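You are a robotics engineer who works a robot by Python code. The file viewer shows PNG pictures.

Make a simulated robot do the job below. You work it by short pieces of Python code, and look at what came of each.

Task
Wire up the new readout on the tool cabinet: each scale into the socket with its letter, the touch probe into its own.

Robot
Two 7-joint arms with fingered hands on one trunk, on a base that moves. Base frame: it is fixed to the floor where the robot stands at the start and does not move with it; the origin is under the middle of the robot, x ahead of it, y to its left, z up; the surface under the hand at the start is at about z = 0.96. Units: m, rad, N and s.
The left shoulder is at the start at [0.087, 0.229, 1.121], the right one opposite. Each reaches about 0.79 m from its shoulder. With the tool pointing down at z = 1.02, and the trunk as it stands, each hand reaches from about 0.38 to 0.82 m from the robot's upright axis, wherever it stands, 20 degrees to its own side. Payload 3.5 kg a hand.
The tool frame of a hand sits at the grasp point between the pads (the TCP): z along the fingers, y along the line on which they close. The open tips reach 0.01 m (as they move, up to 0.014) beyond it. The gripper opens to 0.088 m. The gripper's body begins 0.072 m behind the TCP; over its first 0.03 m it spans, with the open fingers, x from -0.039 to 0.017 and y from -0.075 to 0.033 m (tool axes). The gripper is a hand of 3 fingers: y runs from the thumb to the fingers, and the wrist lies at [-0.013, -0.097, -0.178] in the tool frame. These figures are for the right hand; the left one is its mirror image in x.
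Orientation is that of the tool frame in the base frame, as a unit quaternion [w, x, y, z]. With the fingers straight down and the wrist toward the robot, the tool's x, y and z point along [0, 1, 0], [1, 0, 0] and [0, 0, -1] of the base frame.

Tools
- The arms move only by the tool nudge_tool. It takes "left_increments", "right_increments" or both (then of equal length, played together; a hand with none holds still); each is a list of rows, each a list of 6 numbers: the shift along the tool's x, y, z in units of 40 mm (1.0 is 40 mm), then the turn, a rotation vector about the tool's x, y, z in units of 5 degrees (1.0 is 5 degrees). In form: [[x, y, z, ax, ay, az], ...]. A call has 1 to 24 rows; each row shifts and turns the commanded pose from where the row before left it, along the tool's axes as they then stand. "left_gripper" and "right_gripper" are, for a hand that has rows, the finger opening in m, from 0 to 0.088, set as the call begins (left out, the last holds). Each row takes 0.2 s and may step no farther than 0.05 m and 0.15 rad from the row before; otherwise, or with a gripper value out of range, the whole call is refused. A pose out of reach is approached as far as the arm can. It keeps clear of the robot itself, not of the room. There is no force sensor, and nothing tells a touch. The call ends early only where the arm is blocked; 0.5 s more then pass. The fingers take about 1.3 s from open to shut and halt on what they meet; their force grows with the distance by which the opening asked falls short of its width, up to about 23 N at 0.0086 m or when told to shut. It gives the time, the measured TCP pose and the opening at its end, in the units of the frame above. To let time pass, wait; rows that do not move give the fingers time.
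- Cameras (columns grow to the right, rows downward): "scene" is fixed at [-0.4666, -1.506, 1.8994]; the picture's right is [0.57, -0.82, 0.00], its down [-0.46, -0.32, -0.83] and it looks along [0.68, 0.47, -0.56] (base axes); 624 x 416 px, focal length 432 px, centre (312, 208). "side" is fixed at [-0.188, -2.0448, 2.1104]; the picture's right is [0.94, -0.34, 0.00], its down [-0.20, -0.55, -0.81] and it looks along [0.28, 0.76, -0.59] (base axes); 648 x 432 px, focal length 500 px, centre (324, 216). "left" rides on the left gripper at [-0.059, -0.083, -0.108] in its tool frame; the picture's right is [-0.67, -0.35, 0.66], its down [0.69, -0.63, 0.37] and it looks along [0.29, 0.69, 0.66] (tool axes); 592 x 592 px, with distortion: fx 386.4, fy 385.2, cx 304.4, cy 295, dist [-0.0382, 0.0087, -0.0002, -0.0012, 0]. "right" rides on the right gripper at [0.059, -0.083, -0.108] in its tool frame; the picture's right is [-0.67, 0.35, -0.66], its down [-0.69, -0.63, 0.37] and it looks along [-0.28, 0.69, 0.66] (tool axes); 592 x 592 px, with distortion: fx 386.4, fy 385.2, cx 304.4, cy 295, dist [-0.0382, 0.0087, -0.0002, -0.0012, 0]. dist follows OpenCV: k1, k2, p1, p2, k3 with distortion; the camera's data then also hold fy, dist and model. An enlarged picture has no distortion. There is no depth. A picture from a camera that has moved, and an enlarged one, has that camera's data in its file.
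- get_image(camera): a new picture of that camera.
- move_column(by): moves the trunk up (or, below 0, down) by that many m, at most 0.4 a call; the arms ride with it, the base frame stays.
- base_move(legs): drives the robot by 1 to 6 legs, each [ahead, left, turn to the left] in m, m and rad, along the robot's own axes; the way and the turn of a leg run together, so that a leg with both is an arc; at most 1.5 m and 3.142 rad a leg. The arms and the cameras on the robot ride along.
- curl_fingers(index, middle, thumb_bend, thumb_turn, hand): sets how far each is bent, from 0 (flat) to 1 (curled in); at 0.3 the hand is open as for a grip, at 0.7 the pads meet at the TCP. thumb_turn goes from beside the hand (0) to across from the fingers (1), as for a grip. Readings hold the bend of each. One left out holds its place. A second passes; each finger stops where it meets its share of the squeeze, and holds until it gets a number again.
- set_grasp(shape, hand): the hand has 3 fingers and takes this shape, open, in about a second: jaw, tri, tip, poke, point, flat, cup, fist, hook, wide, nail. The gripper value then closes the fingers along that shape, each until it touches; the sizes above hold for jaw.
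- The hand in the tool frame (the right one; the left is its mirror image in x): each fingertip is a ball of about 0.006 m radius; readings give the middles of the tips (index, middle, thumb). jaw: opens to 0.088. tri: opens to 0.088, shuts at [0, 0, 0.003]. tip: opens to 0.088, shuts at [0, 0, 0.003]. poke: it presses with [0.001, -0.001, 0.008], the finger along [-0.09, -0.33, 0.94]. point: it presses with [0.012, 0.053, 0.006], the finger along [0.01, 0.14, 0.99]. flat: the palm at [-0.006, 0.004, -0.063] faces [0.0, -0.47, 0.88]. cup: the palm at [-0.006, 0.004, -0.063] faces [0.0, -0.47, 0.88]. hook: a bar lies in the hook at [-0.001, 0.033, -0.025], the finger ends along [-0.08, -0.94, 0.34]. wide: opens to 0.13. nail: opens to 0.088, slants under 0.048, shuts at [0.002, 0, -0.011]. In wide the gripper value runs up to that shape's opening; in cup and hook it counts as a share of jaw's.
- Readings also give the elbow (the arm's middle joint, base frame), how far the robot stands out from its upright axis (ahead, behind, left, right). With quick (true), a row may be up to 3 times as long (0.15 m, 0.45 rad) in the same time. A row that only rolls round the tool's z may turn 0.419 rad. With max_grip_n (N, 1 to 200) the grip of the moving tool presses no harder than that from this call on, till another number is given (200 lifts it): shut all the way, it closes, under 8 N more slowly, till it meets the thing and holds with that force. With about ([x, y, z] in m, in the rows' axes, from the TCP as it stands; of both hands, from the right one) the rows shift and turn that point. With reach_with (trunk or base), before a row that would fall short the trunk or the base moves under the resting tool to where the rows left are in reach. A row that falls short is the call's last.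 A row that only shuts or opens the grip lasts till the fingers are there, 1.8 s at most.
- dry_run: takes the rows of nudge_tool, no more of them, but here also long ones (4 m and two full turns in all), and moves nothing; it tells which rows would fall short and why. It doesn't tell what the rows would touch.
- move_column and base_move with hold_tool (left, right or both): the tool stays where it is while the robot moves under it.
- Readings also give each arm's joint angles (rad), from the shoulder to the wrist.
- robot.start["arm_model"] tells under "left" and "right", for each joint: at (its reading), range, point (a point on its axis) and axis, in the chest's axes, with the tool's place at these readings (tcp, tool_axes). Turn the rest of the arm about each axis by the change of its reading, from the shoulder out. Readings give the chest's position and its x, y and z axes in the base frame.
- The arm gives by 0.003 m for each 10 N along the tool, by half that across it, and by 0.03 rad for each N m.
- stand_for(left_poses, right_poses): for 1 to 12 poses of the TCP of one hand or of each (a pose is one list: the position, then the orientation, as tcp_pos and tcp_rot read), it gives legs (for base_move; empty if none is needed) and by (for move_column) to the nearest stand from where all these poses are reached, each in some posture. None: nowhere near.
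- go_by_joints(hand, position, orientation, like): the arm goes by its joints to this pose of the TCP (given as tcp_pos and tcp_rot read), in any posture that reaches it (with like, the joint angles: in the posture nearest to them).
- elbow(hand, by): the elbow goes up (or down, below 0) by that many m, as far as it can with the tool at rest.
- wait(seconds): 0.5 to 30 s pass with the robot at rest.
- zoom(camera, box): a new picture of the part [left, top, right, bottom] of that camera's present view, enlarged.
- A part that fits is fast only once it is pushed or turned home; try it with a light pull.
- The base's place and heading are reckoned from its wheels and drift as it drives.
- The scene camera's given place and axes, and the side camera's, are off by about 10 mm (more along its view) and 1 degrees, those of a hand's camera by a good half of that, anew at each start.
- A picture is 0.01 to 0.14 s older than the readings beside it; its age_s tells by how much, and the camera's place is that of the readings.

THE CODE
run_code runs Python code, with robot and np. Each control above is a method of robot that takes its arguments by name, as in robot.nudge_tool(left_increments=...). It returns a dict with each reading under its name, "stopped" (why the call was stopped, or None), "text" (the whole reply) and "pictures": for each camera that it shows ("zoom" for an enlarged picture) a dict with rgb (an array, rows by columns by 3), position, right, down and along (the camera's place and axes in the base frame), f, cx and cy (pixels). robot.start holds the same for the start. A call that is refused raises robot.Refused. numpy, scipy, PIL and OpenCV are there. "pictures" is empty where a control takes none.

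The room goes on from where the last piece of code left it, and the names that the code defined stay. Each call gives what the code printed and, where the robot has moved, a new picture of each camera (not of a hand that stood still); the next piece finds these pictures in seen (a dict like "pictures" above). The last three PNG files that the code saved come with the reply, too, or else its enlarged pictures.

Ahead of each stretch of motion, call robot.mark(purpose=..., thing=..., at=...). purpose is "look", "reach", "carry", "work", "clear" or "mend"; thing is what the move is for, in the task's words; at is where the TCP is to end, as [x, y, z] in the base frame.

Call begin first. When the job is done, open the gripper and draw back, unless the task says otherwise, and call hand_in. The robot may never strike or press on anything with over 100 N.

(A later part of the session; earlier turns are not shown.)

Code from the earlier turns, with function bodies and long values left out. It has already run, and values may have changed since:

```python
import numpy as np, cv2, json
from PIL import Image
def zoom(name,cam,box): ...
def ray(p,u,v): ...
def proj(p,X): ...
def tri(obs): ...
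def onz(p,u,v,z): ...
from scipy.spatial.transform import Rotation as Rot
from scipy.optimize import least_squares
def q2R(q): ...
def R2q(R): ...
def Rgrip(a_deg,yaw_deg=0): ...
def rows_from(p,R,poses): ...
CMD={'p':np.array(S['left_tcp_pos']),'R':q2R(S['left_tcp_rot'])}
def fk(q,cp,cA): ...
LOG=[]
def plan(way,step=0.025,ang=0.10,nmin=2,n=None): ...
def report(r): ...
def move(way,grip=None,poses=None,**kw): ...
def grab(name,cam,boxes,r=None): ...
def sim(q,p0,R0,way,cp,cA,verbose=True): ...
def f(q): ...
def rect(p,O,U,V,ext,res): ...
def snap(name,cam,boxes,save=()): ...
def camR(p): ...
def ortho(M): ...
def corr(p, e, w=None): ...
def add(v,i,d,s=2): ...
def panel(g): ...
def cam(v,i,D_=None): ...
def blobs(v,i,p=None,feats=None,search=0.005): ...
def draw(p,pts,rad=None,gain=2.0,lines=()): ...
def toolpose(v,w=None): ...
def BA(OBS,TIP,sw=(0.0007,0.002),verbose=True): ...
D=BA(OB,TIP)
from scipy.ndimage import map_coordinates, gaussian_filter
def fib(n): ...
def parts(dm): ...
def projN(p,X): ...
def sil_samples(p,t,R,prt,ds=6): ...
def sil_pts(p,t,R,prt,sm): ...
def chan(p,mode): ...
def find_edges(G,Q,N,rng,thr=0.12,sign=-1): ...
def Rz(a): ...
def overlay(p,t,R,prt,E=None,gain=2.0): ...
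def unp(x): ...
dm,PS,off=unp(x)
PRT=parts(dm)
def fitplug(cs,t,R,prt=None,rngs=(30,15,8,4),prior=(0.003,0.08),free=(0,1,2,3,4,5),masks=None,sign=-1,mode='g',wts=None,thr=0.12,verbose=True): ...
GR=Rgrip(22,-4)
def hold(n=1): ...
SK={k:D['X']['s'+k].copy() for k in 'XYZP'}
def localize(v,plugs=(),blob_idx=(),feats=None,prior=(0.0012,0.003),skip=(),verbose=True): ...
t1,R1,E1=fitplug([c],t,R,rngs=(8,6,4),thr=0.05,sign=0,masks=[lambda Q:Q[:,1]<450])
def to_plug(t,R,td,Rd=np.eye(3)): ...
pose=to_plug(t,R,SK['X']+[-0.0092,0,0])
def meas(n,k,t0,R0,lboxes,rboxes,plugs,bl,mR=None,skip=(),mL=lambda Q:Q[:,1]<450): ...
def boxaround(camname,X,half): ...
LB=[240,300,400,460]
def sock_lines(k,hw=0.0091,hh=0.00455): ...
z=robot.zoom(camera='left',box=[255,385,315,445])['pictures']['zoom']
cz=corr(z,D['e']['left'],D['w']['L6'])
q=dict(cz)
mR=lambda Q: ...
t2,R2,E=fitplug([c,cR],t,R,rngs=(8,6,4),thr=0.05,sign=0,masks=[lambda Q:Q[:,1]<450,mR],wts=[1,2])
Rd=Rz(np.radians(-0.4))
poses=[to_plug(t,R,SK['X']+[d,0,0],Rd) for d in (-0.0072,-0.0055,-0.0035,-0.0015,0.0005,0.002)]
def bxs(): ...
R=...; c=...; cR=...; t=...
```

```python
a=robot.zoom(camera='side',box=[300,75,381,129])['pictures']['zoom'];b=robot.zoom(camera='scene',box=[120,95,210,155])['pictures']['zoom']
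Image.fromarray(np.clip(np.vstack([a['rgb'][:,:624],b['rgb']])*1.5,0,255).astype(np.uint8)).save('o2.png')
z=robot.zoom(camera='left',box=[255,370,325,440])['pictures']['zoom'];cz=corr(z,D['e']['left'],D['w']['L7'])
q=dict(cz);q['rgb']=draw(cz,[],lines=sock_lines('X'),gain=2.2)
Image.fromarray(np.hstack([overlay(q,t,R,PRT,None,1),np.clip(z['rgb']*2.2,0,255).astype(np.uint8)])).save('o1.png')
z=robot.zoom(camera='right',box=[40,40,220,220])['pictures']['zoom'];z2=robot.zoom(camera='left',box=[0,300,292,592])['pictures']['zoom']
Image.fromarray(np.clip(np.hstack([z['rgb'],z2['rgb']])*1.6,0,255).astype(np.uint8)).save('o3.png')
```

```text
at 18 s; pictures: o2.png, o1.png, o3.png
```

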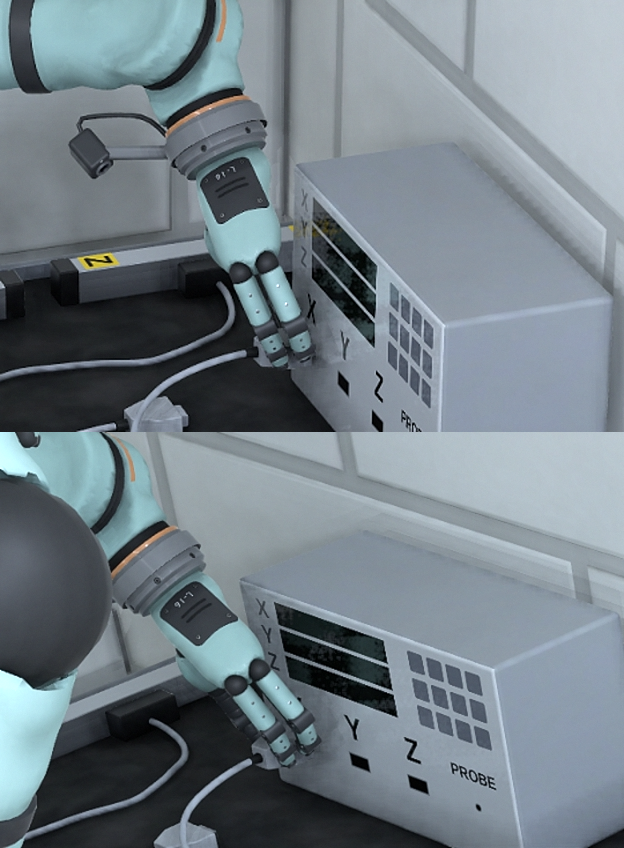

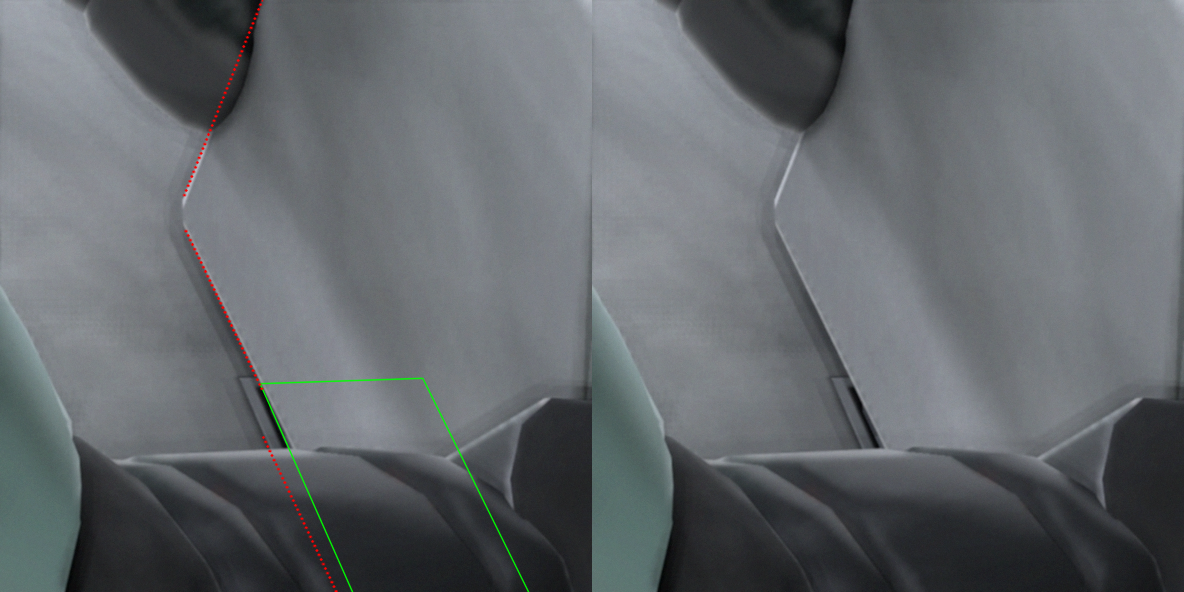

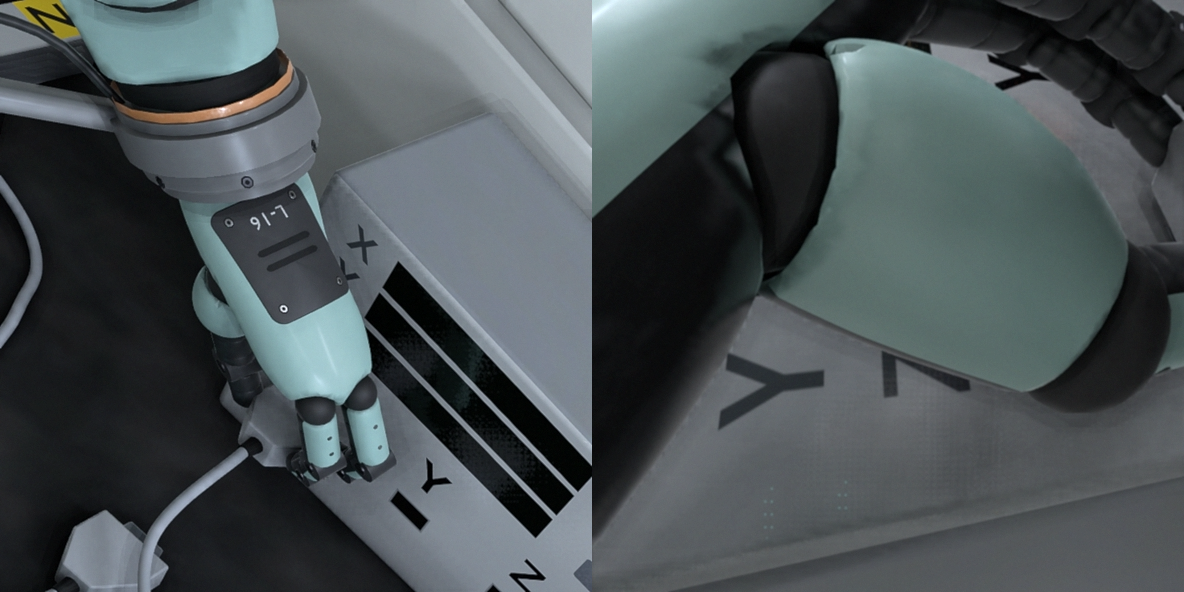

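```python
p0=CMD['p'].copy();R0=CMD['R'].copy()
poses=[(p0+np.array(d),R0) for d in ([0.0008,0.0006,-0.0012],[0.002,0.0008,-0.0017],[0.0033,0.0009,-0.002],[0.0045,0.001,-0.002])]
r=move(None,poses=poses)
t,R,c,cR=meas('8','X',SK['X']+[-0.002,0,0],np.eye(3),bxs(),[[70,110,190,230],[160,170,308,318]],[(2,PS['Z']),(3,PS['Y'])],(1,4,5));print(CMD['p'],D['w']['R8'])
```

```text
t 18.7 stopped None tcp [0.6413 0.1384 1.0062] err mm [-5.9 -1.6  3.4] rot err deg [ 0.13  0.05 -0.35] w 0.0217
 elbow [0.3558, 0.3805, 1.1414] q [1.695, 0.974, -1.19, 1.204, 2.503, -1.33, -0.915] chest [0.0334, -0.0005, 1.0948] [0.9785, 0.0, -0.2061] base [-0.0029, -0.0013, 0.002]
 tips rel [[-4.3, -16.0, -4.5], [7.1, -18.9, 0.4], [2.5, 19.6, -3.1]] bend [0.61, 0.59, 0.59, 1.0]
L8 w [ 0.49  0.65 -0.31 -0.55 -0.81 -0.1 ] sd [0.03 0.04 0.1  0.55 0.34 0.26] [('sP', [1.0, -0.1]), ('k10', [0.1, 0.0]), ('k11', [-1.0, -0.7]), ('k20', [0.6, 0.5]), ('k21', [-0.8, -0.4]), ('k22', [0.5, -0.8]), ('k30', [0.2, 0.4]), ('k31', [-0.3, -0.3]), ('k32', [0.6, -0.5])] edge med 0.2749565295234458
plug [0.6586 0.1382 1.0024] rot deg [-1.32 -0.48  1.18] n [109] med 0.2 sd [0.23 0.28 0.21 6.06 5.68 4.24]
tool [0.6419 0.1375 1.007 ] tips in plug frame [[-21.3, -16.3, -0.1], [-10.0, -19.5, 4.6], [-13.8, 19.1, 2.1]]
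face - socket mm [ 0.43 -0.14  0.25] nose [ 6.43 -0.02  0.3 ]
[0.6472 0.14   1.0028] [-0.0004  0.0002 -0.0009  0.0001  0.0011 -0.0021]
at 19 s; pictures: scene, left, side, o1.png
```

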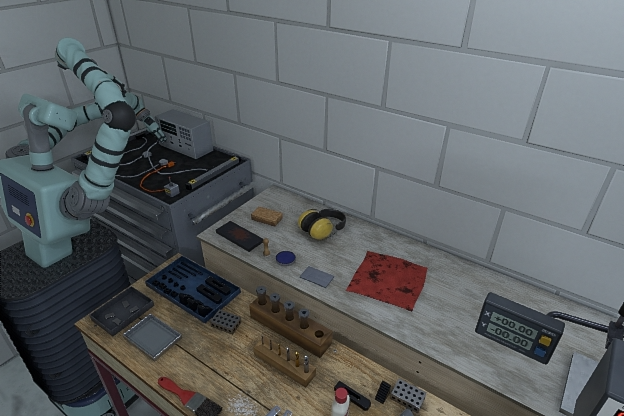

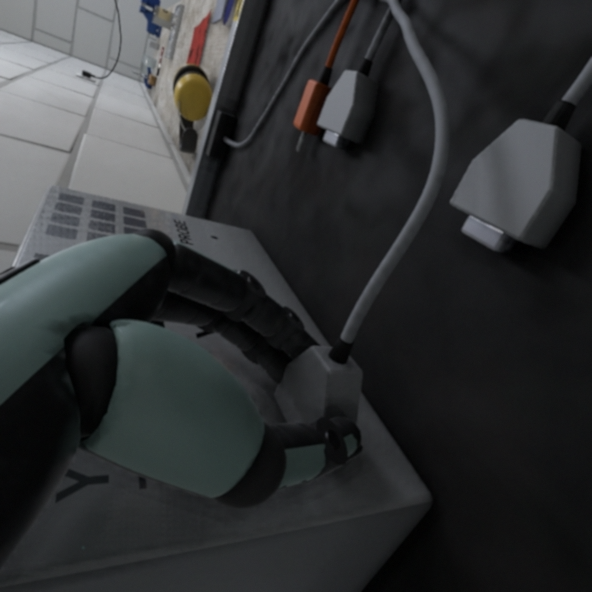

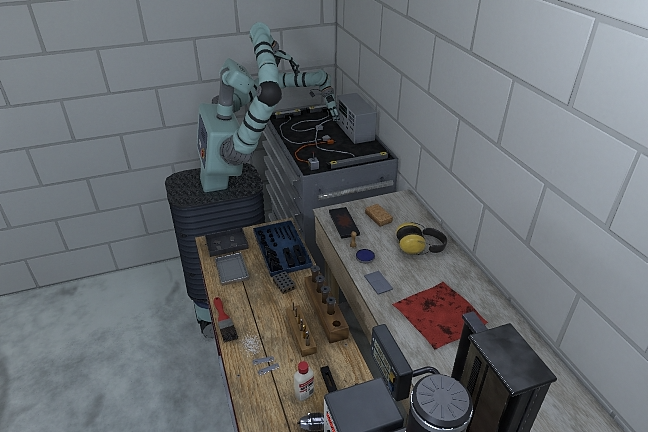

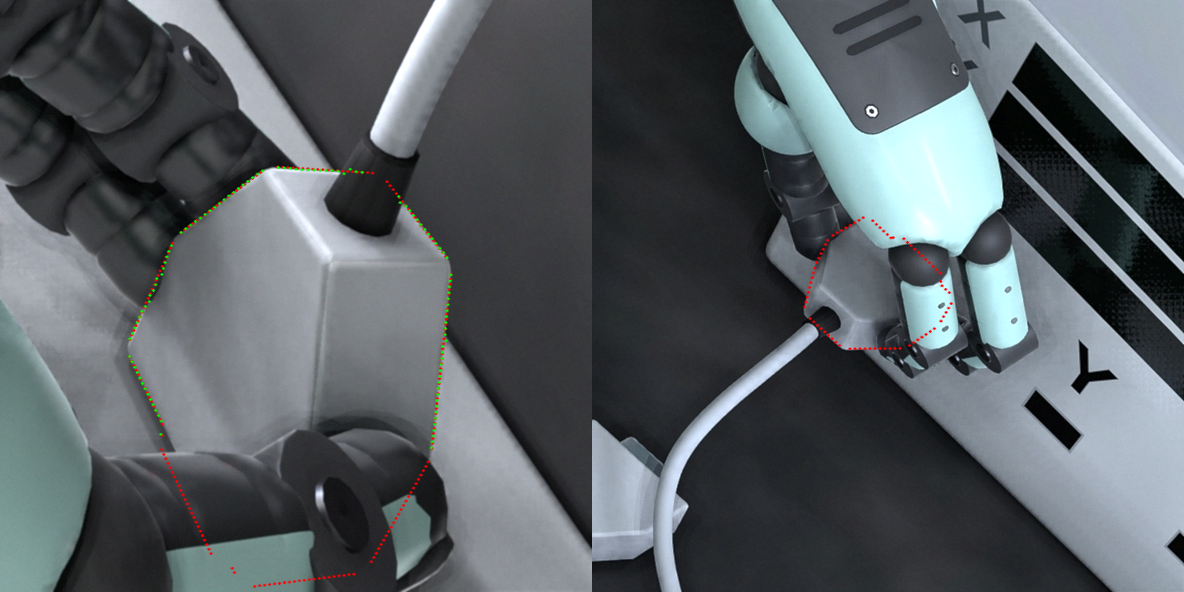

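```python
p0=CMD['p'].copy()
poses=[(p0+np.array(d),R0) for d in ([-0.003,-0.0006,0.0013],[-0.0055,-0.001,0.002],[-0.0068,-0.0011,0.0022])]
r=move(None,poses=poses)
t,R,c,cR=meas('9','X',SK['X']+[-0.000,0,0],np.eye(3),bxs(),[[70,110,190,230],[160,170,308,318]],[(2,PS['Z']),(3,PS['Y'])],(1,4,5));print(CMD['p'],D['w']['R9'])
```

```text
t 19.4 stopped None tcp [0.6396 0.1387 1.007 ] err mm [-0.8 -0.2  2. ] rot err deg [ 0.23  0.04 -0.21] w 0.0217
 elbow [0.3547, 0.3867, 1.1416] q [1.693, 0.995, -1.189, 1.243, 2.492, -1.316, -0.897] chest [0.0366, 0.0012, 1.0932] [0.9778, -0.0002, -0.2096] base [-0.0028, -0.0013, 0.002]
 tips rel [[-4.2, -16.0, -4.5], [6.8, -20.3, 0.1], [3.4, 19.1, -2.6]] bend [0.61, 0.59, 0.6, 1.0]
L9 w [ 0.05  0.42  0.92  1.64 -2.76 -0.76] sd [0.03 0.05 0.1  0.56 0.34 0.26] [('sP', [1.2, -0.1]), ('k10', [0.2, -0.1]), ('k11', [-0.8, -0.8]), ('k20', [0.6, 0.4]), ('k21', [-1.0, -0.4]), ('k30', [0.3, 0.4]), ('k31', [-0.2, -0.4]), ('k32', [0.4, -0.7])] edge med 0.2571890725173534
plug [0.6588 0.1382 1.0023] rot deg [-0.72 -0.26 -0.85] n [105] med 0.21 sd [0.24 0.29 0.22 6.36 5.68 4.2 ]
tool [0.6402 0.1384 1.0068] tips in plug frame [[-22.6, -16.1, -0.1], [-11.6, -20.3, 4.4], [-15.4, 19.1, 2.1]]
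face - socket mm [ 0.62 -0.16  0.17] nose [ 6.62 -0.25  0.2 ]
[0.6404 0.1389 1.005 ] [-0.0002 -0.0001 -0.0002 -0.0006  0.0005 -0.0011]
at 19 s; pictures: scene, right, side, o1.png
```

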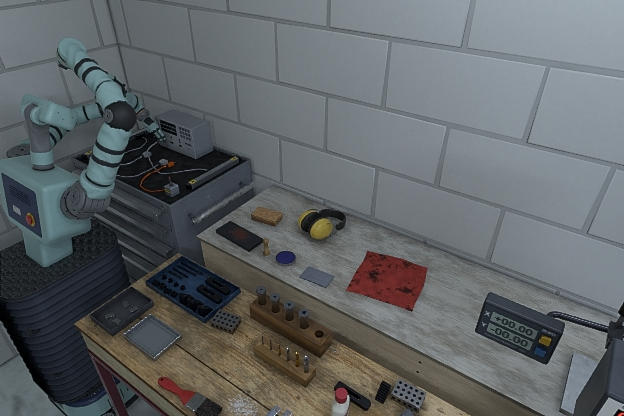

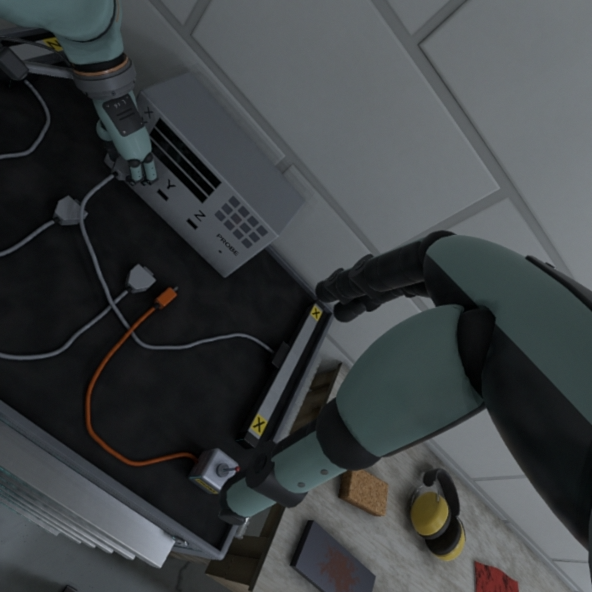

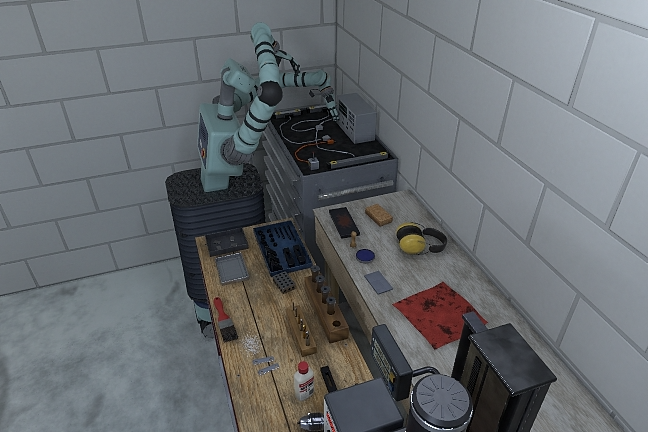

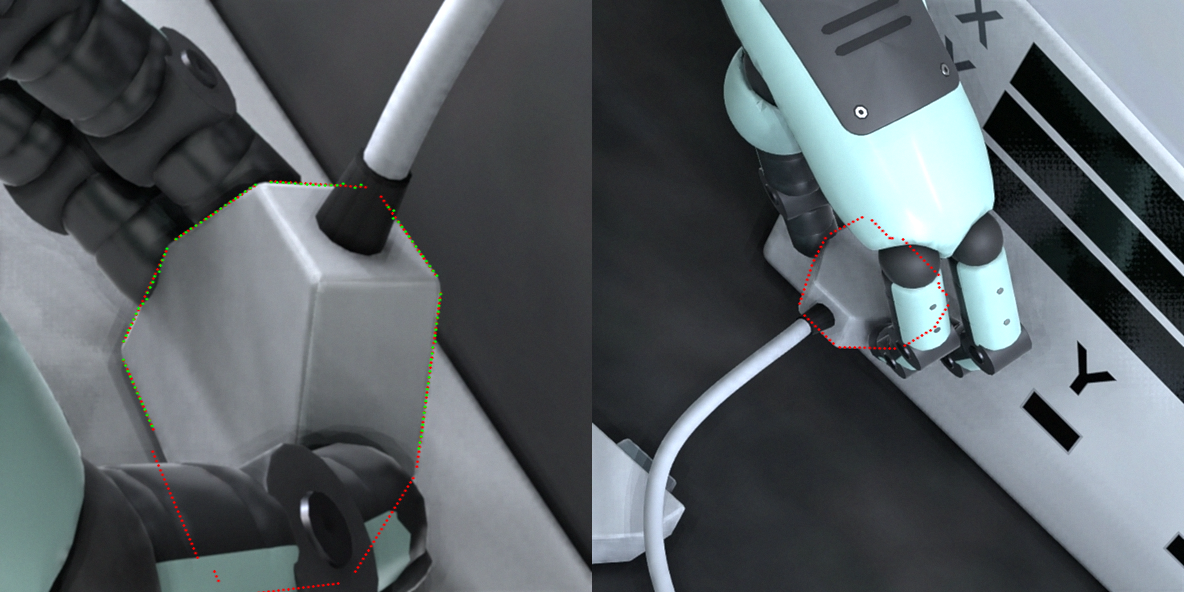

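```python
r=move([(CMD['p']+[-0.0016,0,0.0003],R0)],n=2)
t,R,c,cR=meas('10','X',SK['X']+[-0.000,0,0],np.eye(3),bxs(),[[70,110,190,230],[160,170,308,318]],[(2,PS['Z']),(3,PS['Y'])],(1,4,5));print(CMD['p'],D['w']['R10'])
```

```text
t 20.1 stopped None tcp [0.6391 0.1388 1.0071] err mm [ 0.3 -0.1  1.8] rot err deg [ 0.23  0.16 -0.22] w 0.0216
 elbow [0.3539, 0.3917, 1.1387] q [1.691, 1.0, -1.189, 1.251, 2.491, -1.314, -0.895] chest [0.0366, -0.0002, 1.0934] [0.9776, -0.0002, -0.2104] base [-0.0029, -0.0013, 0.002]
 tips rel [[-3.9, -16.1, -3.7], [6.8, -20.3, 0.1], [5.2, 19.4, -2.4]] bend [0.61, 0.58, 0.6, 1.0]
L10 w [-0.1   0.6   0.85  0.64 -3.   -0.55] sd [0.03 0.05 0.1  0.56 0.35 0.26] [('sP', [1.1, -0.1]), ('k10', [0.2, -0.1]), ('k11', [-0.7, -0.8]), ('k20', [0.6, 0.3]), ('k21', [-1.1, -0.4]), ('k30', [0.5, 0.4]), ('k31', [-0.2, -0.4]), ('k32', [0.5, -0.6])] edge med 0.25846332946354217
plug [0.6589 0.1381 1.0022] rot deg [-0.6  -0.1  -1.39] n [102] med 0.24 sd [0.24 0.28 0.22 6.22 5.55 4.11]
tool [0.6396 0.1387 1.0069] tips in plug frame [[-22.8, -16.1, 0.9], [-12.0, -20.0, 4.6], [-14.6, 19.6, 2.5]]
face - socket mm [ 0.67 -0.22  0.09] nose [ 6.67 -0.37  0.11]
[0.6388 0.1389 1.0053] [-0.0002  0.0002 -0.0002 -0.0007  0.0004 -0.0006]
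at 20 s; pictures: scene, side, o1.png
```

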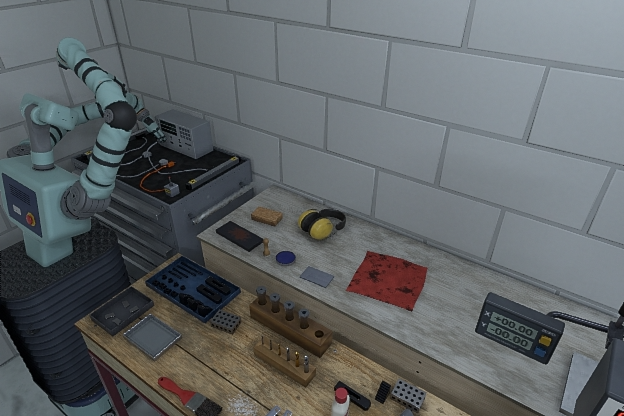

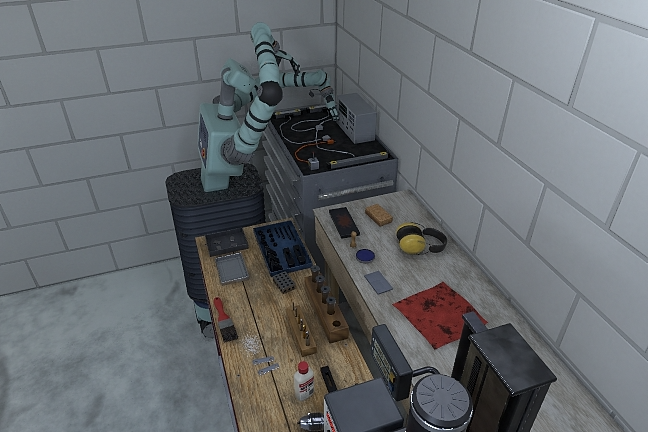

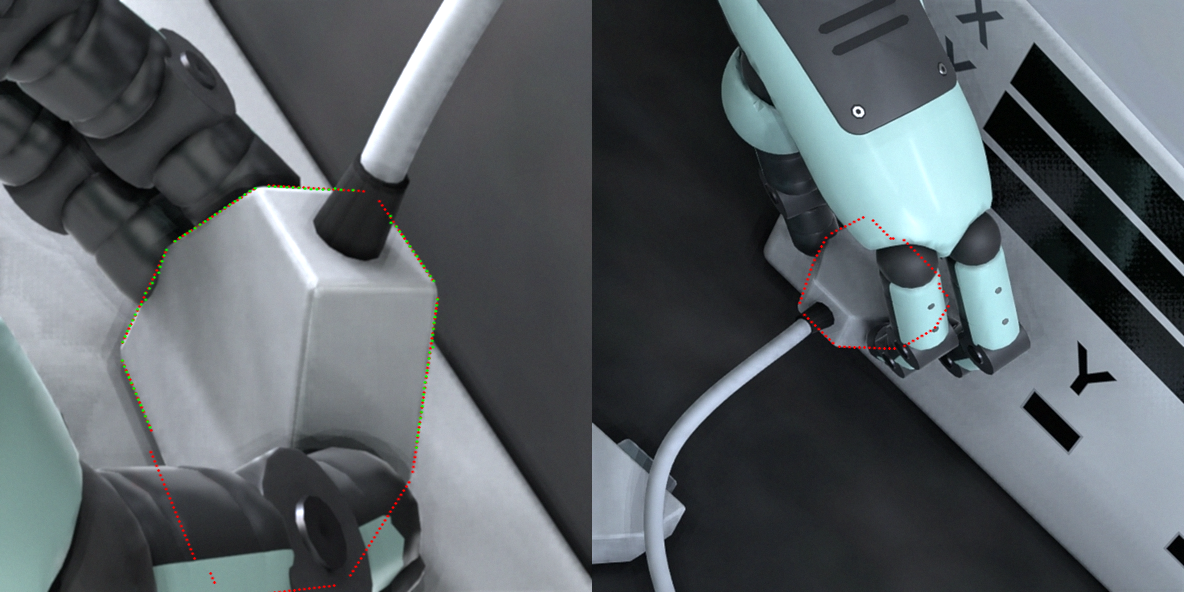

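```python
zr=robot.zoom(camera='right',box=[20,160,220,360])['pictures']['zoom'];zr=corr(zr,D['e']['right'],D['w']['R10'])
zs=corr(robot.zoom(camera='side',box=[285,105,366,159])['pictures']['zoom'],D['e']['side'])
def grid(p,z=0.962,gain=1.6):
    L=[(np.array([x,-0.1,z]),np.array([x,0.2,z])) for x in (0.45,0.5,0.55,0.6)]+[(np.array([0.45,y,z]),np.array([0.65,y,z])) for y in (-0.05,0,0.05,0.1,0.15)]
    return draw(p,[],lines=L,gain=gain)
Image.fromarray(grid(zr)).save('o1.png');Image.fromarray(grid(zs)).save('o2.png')
```

```text
at 20 s; pictures: o1.png, o2.png
```

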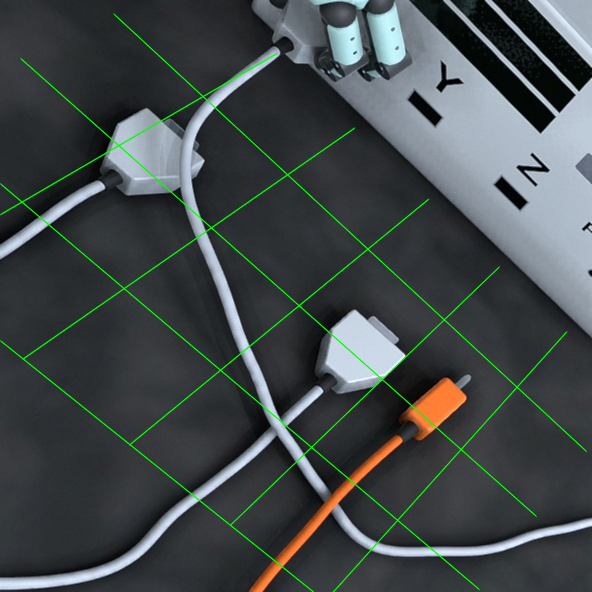

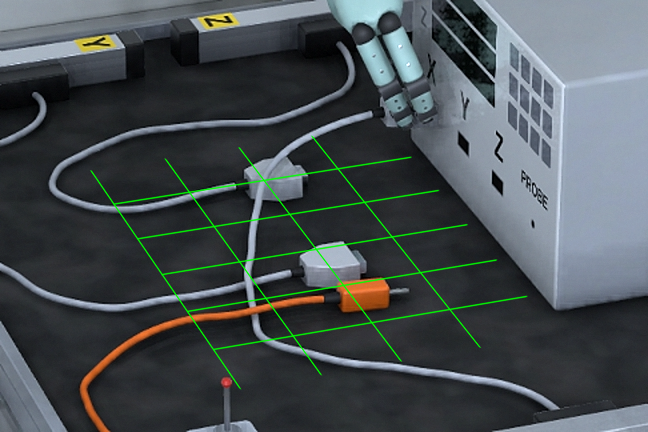

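```python
p0=CMD['p'].copy()
robot.mark(purpose='clear',thing="X scale's plug",at=[float(v) for v in p0+[-0.012,0,0.028]])
r=move(None,poses=hold(3)+plan([(p0+[-0.012,0,0.028],R0)],n=4),grip=0.046)
GO=np.array([-0.0154,0.0014,0.0038]);tp=PS['Y'][0]+GO
robot.mark(purpose='reach',thing="Y scale's plug",at=[float(v) for v in tp])
r=move([((0.575,0.06,1.04),GR),(tp+[-0.001,0,0.03],GR),(tp,GR)],step=0.016)
def pregrasp(n,k):
    v='L'+n;snap(v,'left',[LB]);c=cam(v,0);t,R,E=fitplug([c],*PS[k],rngs=(30,20,12,6,4),thr=0.06,masks=[lambda Q:Q[:,1]<520])
    tt,TR=toolpose(v);tips=tt+np.array(LOG[-1]['left_fingertips'])@TR.T
    print('tips in plug frame mm',((tips-t)@R*1000).round(1).tolist())
    Image.fromarray(np.hstack([overlay(c,t,R,PRT,E[0],2),np.clip(robot.zoom(camera='right',box=[30,130,230,330])['pictures']['zoom']['rgb']*1.5,0,255).astype(np.uint8)])).save('o1.png')
    return t,R
t,R=pregrasp('11','Y')
```

```text
t 23.0 stopped None tcp [0.6269 0.1384 1.0341] err mm [ 0.1 -0.5  0.8] rot err deg [ 0.23  0.04 -0.21] w 0.0459
 elbow [0.3464, 0.3943, 1.157] q [1.731, 1.038, -1.178, 1.302, 2.51, -1.347, -0.831] chest [0.036, 0.001, 1.0938] [0.9778, -0.0001, -0.2096] base [-0.0029, -0.0013, 0.002]
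 tips rel [[-7.3, -28.0, -3.7], [7.5, -29.7, -0.2], [4.9, 29.3, -2.7]] bend [0.49, 0.49, 0.48, 1.0]
t 26.5 stopped None tcp [0.5466 0.0154 0.9738] err mm [ 0.6 -1.9  2.8] rot err deg [ 0.12  0.19 -0.18] w 0.0459
 elbow [0.3592, 0.3719, 1.1582] q [1.778, 0.951, -1.363, 1.754, 1.979, -0.904, -0.363] chest [0.0356, -0.0006, 1.0966] [0.9785, -0.0001, -0.2062] base [-0.0029, -0.0013, 0.002]
 tips rel [[-5.7, -28.3, -4.4], [9.0, -29.2, -0.4], [3.4, 29.5, -2.0]] bend [0.49, 0.49, 0.48, 1.0]
plug [0.5612 0.0151 0.9675] rot deg [-0.38  0.11 -0.55] n [135] med 0.07 sd [0.11 0.11 0.09 2.94 2.43 2.75]
tips in plug frame mm [[-20.6, -28.7, 1.0], [-5.8, -29.6, 5.0], [-11.7, 29.1, 3.7]]
at 26 s; pictures: scene, left, side, o1.png
```

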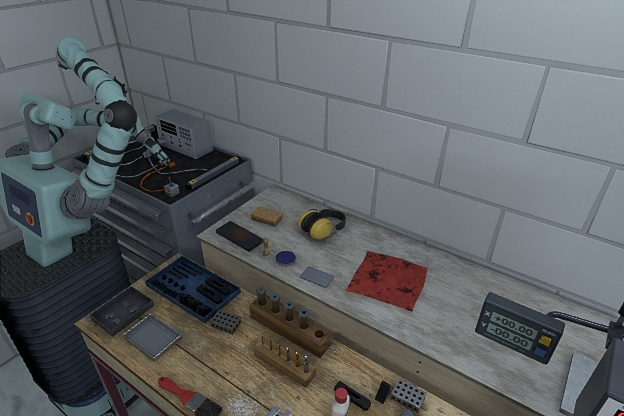

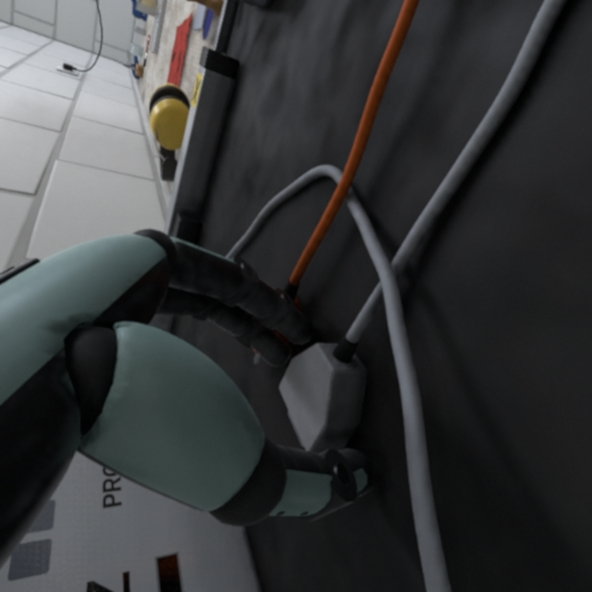

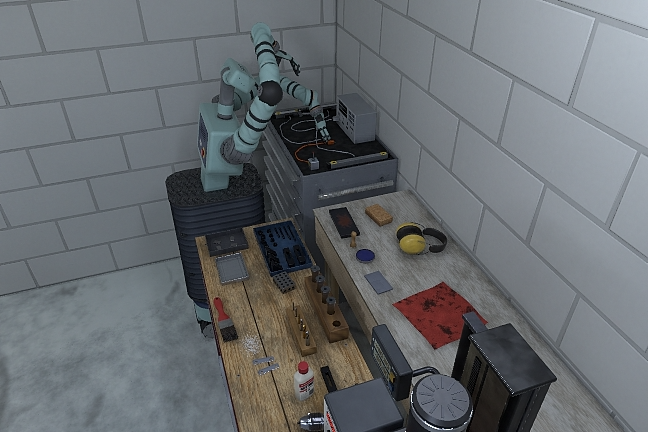

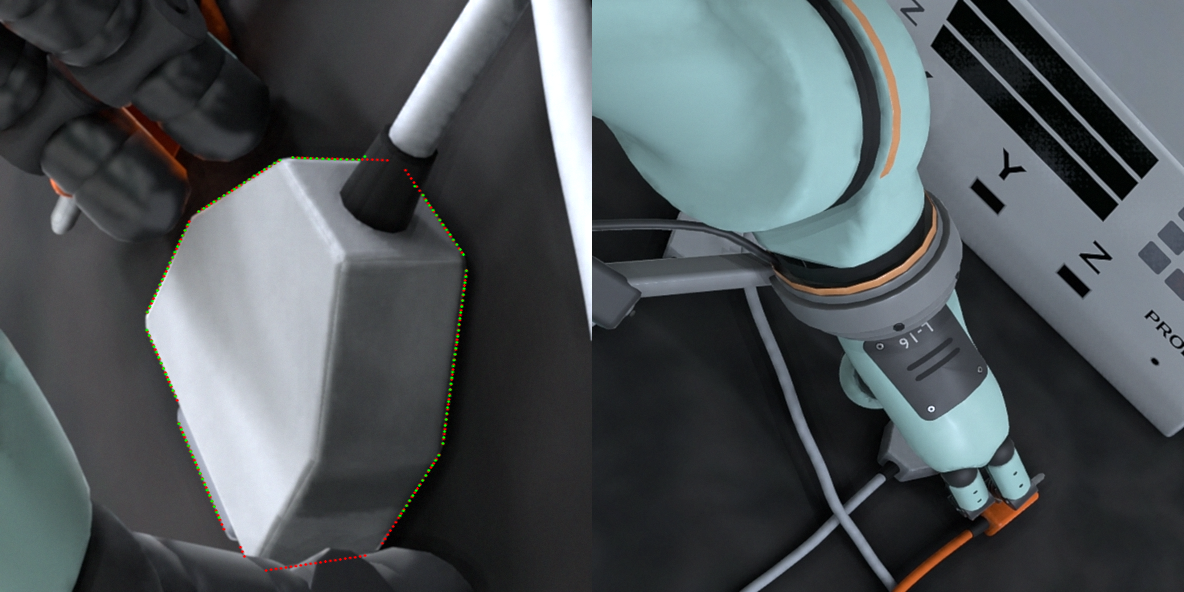

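```python
r=move([(CMD['p']+[-0.0014,0.0,-0.0014],GR)],n=1)
r=move(None,poses=hold(1),grip=0.0)
def ingrip(n,k):
    v='L'+n;snap(v,'left',[LB]);c=cam(v,0);t,R,E=fitplug([c],*PS[k],rngs=(30,20,12,6,4),thr=0.06,masks=[lambda Q:Q[:,1]<450])
    tt,TR=toolpose(v);tips=tt+np.array(LOG[-1]['left_fingertips'])@TR.T
    print('tips in plug frame mm',((tips-t)@R*1000).round(1).tolist())
    Image.fromarray(overlay(c,t,R,PRT,E[0],2)).save('o1.png');return t,R
t,R=ingrip('12','Y')
```

```text
t 27.0 stopped None tcp [0.5441 0.015  0.9717] err mm [-0.5 -2.3  2.1] rot err deg [ 0.12  0.19 -0.18] w 0.0459
 elbow [0.3592, 0.3719, 1.1582] q [1.778, 0.953, -1.365, 1.763, 1.97, -0.899, -0.356] chest [0.0356, -0.0007, 1.0966] [0.9785, 0.0, -0.2063] base [-0.0029, -0.0013, 0.002]
 tips rel [[-5.7, -28.3, -4.4], [9.0, -29.2, -0.4], [3.4, 29.5, -2.0]] bend [0.49, 0.49, 0.48, 1.0]
t 28.5 stopped None tcp [0.544  0.0148 0.9718] err mm [-0.6 -2.5  2.2] rot err deg [ 0.12  0.19 -0.18] w 0.0263
 elbow [0.3592, 0.3719, 1.1582] q [1.778, 0.953, -1.365, 1.761, 1.972, -0.901, -0.356] chest [0.0355, -0.0009, 1.0966] [0.9785, 0.0, -0.2061] base [-0.0029, -0.0013, 0.002]
 tips rel [[-3.9, -15.1, -4.7], [8.2, -17.6, 0.3], [1.5, 21.7, -1.2]] bend [0.61, 0.6, 0.55, 1.0]
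plug [0.5601 0.0189 0.9694] rot deg [ 1.35 -0.83  2.24] n [100] med 0.14 sd [0.24 0.23 0.2  5.29 4.98 3.52]
tips in plug frame mm [[-22.0, -18.3, 0.4], [-10.0, -21.2, 5.3], [-15.0, 18.4, 2.9]]
at 29 s; pictures: scene, left, side, o1.png
```

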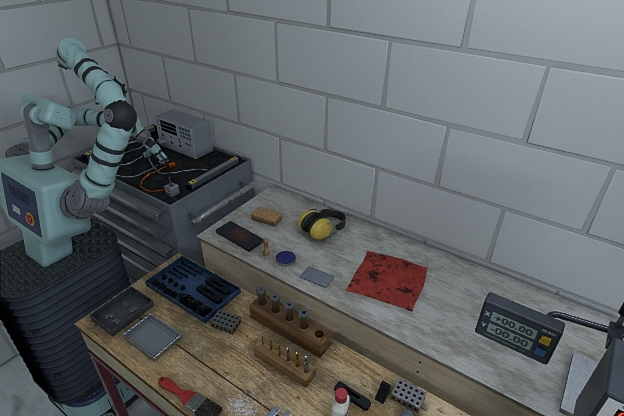

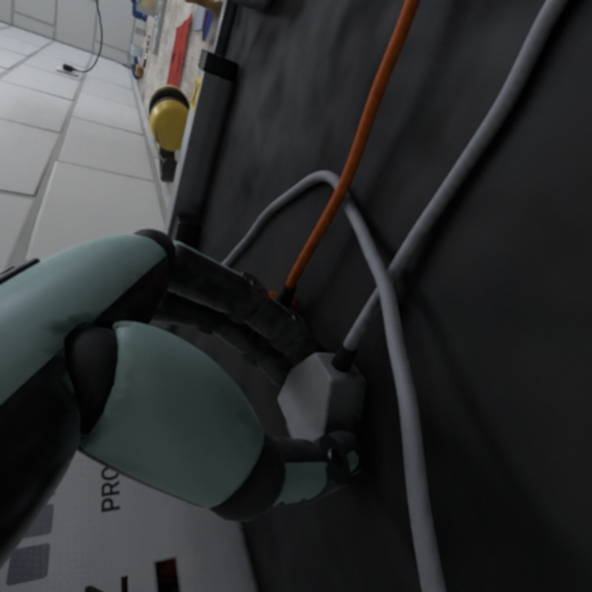

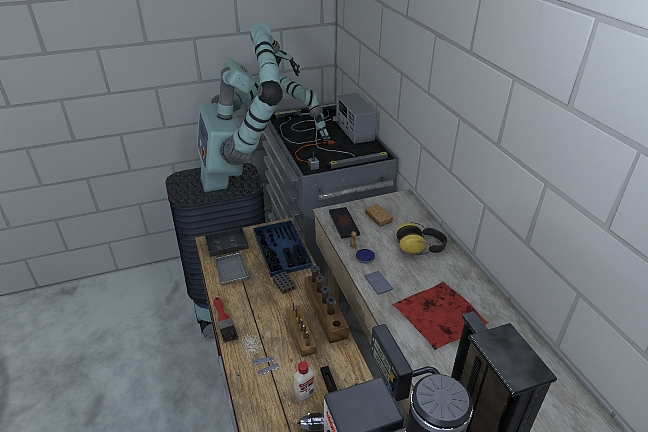

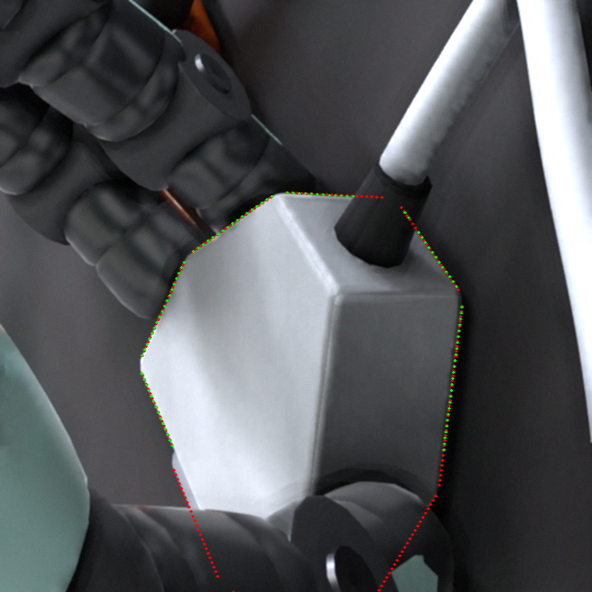

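```python
pose=to_plug(t,R,SK['Y']+[-0.013,0,0])
robot.mark(purpose='carry',thing="Y scale's plug",at=[float(v) for v in to_plug(t,R,SK['Y'])[0]])
p0=CMD['p'].copy()
r=move([(p0+[0.004,0,0.009],GR),(p0+[0.045,0.028,0.027],pose[1]),pose],step=0.011)
def bxs():
    return [LB,boxaround('left',D['X']['mZ'],75),boxaround('left',PS['Z'][0]-[.013,0,0],90),boxaround('left',D['X']['k12'],60),boxaround('left',SK['P'],50),boxaround('left',D['X']['k31'],60),boxaround('left',SK['Z'],50)]
RB=[[100,145,220,265],[160,170,308,318]]
t,R,c,cR=meas('13','Y',SK['Y']+[-0.013,0,0],np.eye(3),bxs(),RB,[(2,PS['Z'])],(1,3,4,5,6))
```

```text
t 31.7 stopped None tcp [0.6296 0.0766 1.0033] err mm [-0.1 -2.7  0.7] rot err deg [-0.08 -0.03 -0.12] w 0.0212
 elbow [0.3635, 0.3654, 1.1407] q [1.705, 0.918, -1.199, 1.339, 2.335, -1.178, -0.773] chest [0.0359, -0.0006, 1.0966] [0.9784, -0.0001, -0.2065] base [-0.0029, -0.0013, 0.002]
 tips rel [[-5.8, -13.6, -5.3], [7.5, -17.9, 0.7], [3.4, 22.4, -3.1]] bend [0.63, 0.6, 0.56, 1.0]
L13 w [ 0.01  1.43 -0.39  0.07 -0.19 -0.46] sd [1.2  0.56 1.26 3.   3.01 3.04] [] edge med 2.3378677037002396
plug [0.6435 0.0853 1.0024] rot deg [ 3.34 -3.99  6.33] n [100] med 0.56 sd [0.37 0.38 0.31 7.66 8.19 5.58]
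tool [0.6282 0.0778 1.0035] tips in plug frame [[-23.4, -18.7, -1.5], [-10.3, -24.2, 3.8], [-10.3, 16.1, -2.3]]
face - socket mm [-14.74   4.97   0.3 ] nose [-8.79  5.62  0.74]
at 32 s; pictures: scene, left, side, o1.png
```

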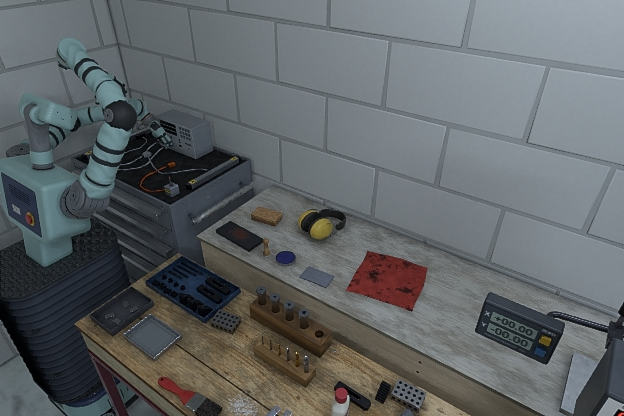

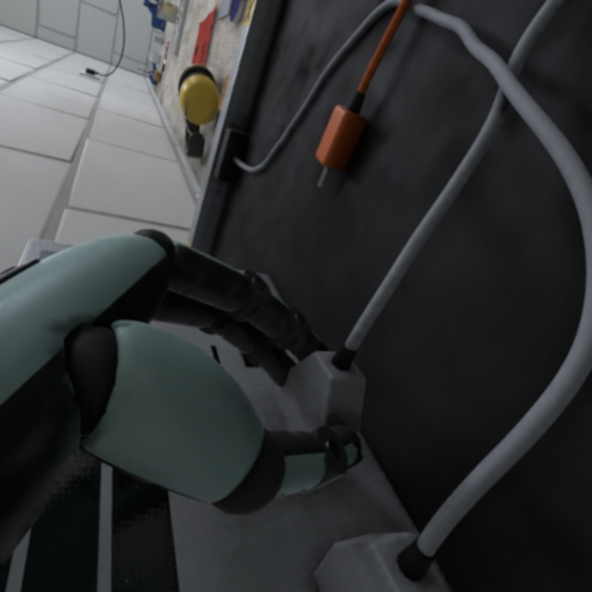

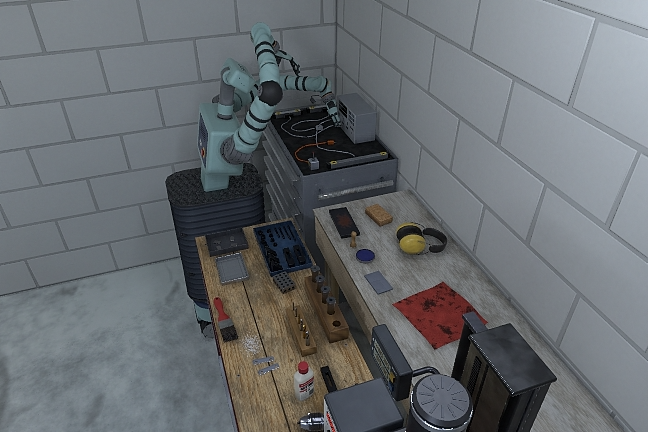

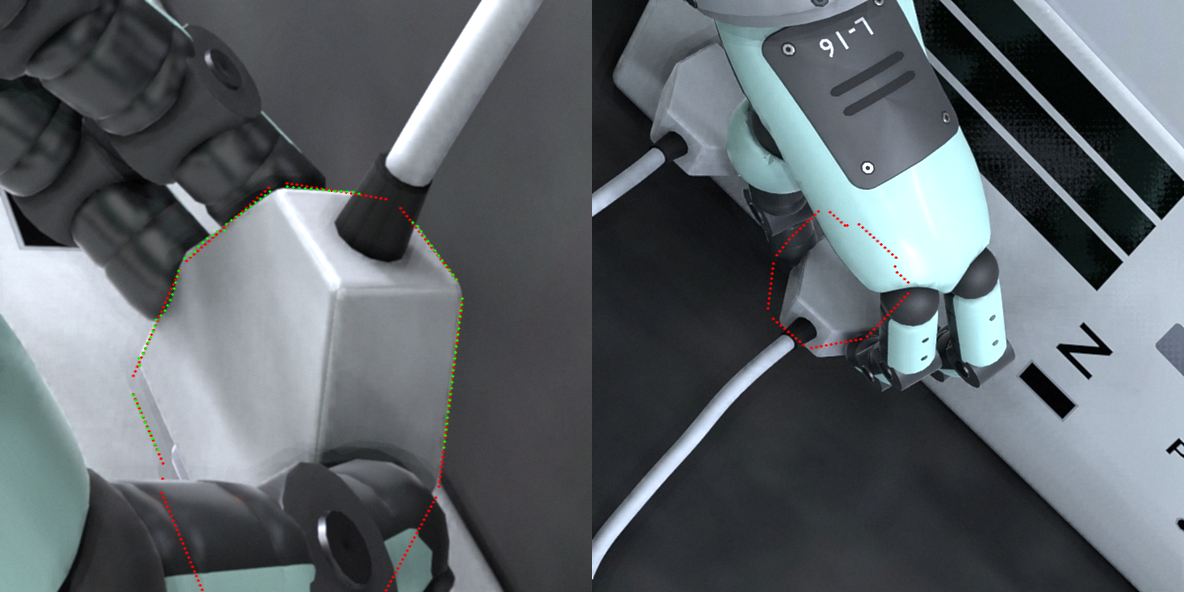

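```python
O,U,V=panel(D['g'])
# display bars from calibrated views
def bars(c):
    im,m,us,vs=rect(c,O,U,V,(-0.006,0.118,0.040,0.108),0.0001);g=cv2.GaussianBlur(im.astype(np.float32).mean(2),(0,0),1.5)
    out=[]
    for prof,ax in ((np.median(g[:,850:1050],1),vs),(np.median(g[90:200],0),us)):
        d=np.gradient(prof);pk=[i for i in range(2,len(d)-2) if abs(d[i])>1.2 and abs(d[i])==np.abs(d[max(0,i-8):i+9]).max()]
        out.append([round(float(ax[i])*1000,2) for i in pk])
    return out
print(bars(cam('R0',0)),bars(cam('R2',0)),bars(cam('L0',0)))
im,m,us,vs=rect(cam('R0',0),O,U,V,(0.02,0.15,-0.05,-0.03),0.0001);prof=np.median(im.mean(2),1);print('bottom',vs[np.argmax(np.gradient(gaussian_filter(prof,2)))])
im,m,us,vs=rect(cam('L1',1),O,U,V,(0.0,0.07,-0.05,-0.03),0.0001);prof=np.median(im.mean(2),1);print('bottom',vs[np.argmax(np.gradient(gaussian_filter(prof,2)))])
```

```text
[[46.3, 62.2, 65.4, 81.1, 84.2, 100.1], [-0.8, 85.6, 107.0]] [[46.2, 62.0, 65.2, 81.0, 84.1, 99.9, 107.7], [-0.9, 107.0]] [[46.6, 62.0, 65.7, 81.1, 84.4, 100.1], [-0.8, 106.9]]
bottom -0.03879999999999968
bottom -0.038899999999999685
at 32 s; pictures: none, as the robot has not moved
```

```python
def oparts(d):
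    L,W,H,rb,pl,pr=d
    body=np.array([(x,y,z) for x in (-rb,-L+rb) for y in (W/2-rb,-W/2+rb) for z in (H/2-rb,-H/2+rb)])
    e=2e-5;pin=np.array([(x,y,z) for x in (-0.002,pl-pr) for y in (e,-e) for z in (e,-e)])
    return [(body,rb),(pin,pr)]
cs=[cam('L1',2),cam('L2',2),cam('R0',1),cam('side2',0),cam('scene2',0)]
tipP,_=tri([(cs[1],74,322),(cs[2],542,402),(cs[3],285,400)]);rearP,_=tri([(cs[1],262,38),(cs[2],456,494),(cs[3],196,412)]);print(tipP,rearP,_)
ax=tipP-rearP;yaw0=np.arctan2(ax[1],ax[0]);d0=np.array([0.026,0.013,0.013,0.002,0.012,0.00175])
x=np.r_[d0,tipP-0.012*ax/np.linalg.norm(ax),0,0,yaw0,np.zeros(2*len(cs))];x0=x.copy()
Gs=[gaussian_filter(np.sqrt(c_['rgb'].max(2).astype(float)),1.0) for c_ in cs]
for rng in (16,10,6,4,3):
    prt=oparts(x[:6]);EE=[];Ro=Rot.from_rotvec(x[9:12]).as_matrix()
    for j,(c_,G) in enumerate(zip(cs,Gs)):
        sm=sil_samples(c_,x[6:9],Ro,prt,4);Q,N=sil_pts(c_,x[6:9],Ro,prt,sm);E,ok=find_edges(G,Q+x[12+2*j:14+2*j],N,max(3,rng*(1 if j<3 else .5)),0.12);EE.append((sm[ok],E[ok]))
    def res(x):
        prt=oparts(x[:6]);Ro=Rot.from_rotvec(x[9:12]).as_matrix();r=[]
        for j,(c_,(sm,E)) in enumerate(zip(cs,EE)):
            Q,N=sil_pts(c_,x[6:9],Ro,prt,sm);r.append(((Q+x[12+2*j:14+2*j]-E)*N).sum(1))
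        return np.r_[np.concatenate(r),x[12:],(x[:6]-d0)/[.003,.003,.003,.0005,.003,.0005],x[9:11]/0.02]
    s=least_squares(res,x,x_scale=np.r_[np.ones(9)*.001,np.ones(3)*.02,np.ones(2*len(cs))],loss='cauchy',f_scale=max(1,rng/5));x=s.x
print('orange dims',x[:6]*1000,x[6:9],np.degrees(x[9:12]),x[12:].round(1),np.median(np.abs(s.fun)))
OPRT=oparts(x[:6]);od=x[:6].copy();PS['P']=(x[6:9].copy(),Rot.from_rotvec(x[9:12]).as_matrix())
Image.fromarray(np.hstack([overlay(cs[j],*PS['P'],OPRT,EE[j][1],1.5) for j in (0,1)])).save('o2.png')
from matplotlib.path import Path as MP
```

```text
[ 0.5813 -0.0277  0.9673] [ 0.5277 -0.0274  0.968 ] [0.0013, 0.0005, 0.001]
orange dims [26.9061 15.4308 15.0605  2.7228 11.9389  1.5823] [ 0.567  -0.0274  0.9678] [-0.3123 -0.5574  0.1139] [-0.  -0.   0.2 -0.1  1.  -0.7  0.   0.1  0.1  0.1] 0.22851220140337536
Traceback (most recent call last):
  File "code36", line 25, in <module>
    from matplotlib.path import Path as MP
ModuleNotFoundError: No module named 'matplotlib'
at 32 s; pictures: o2.png
```

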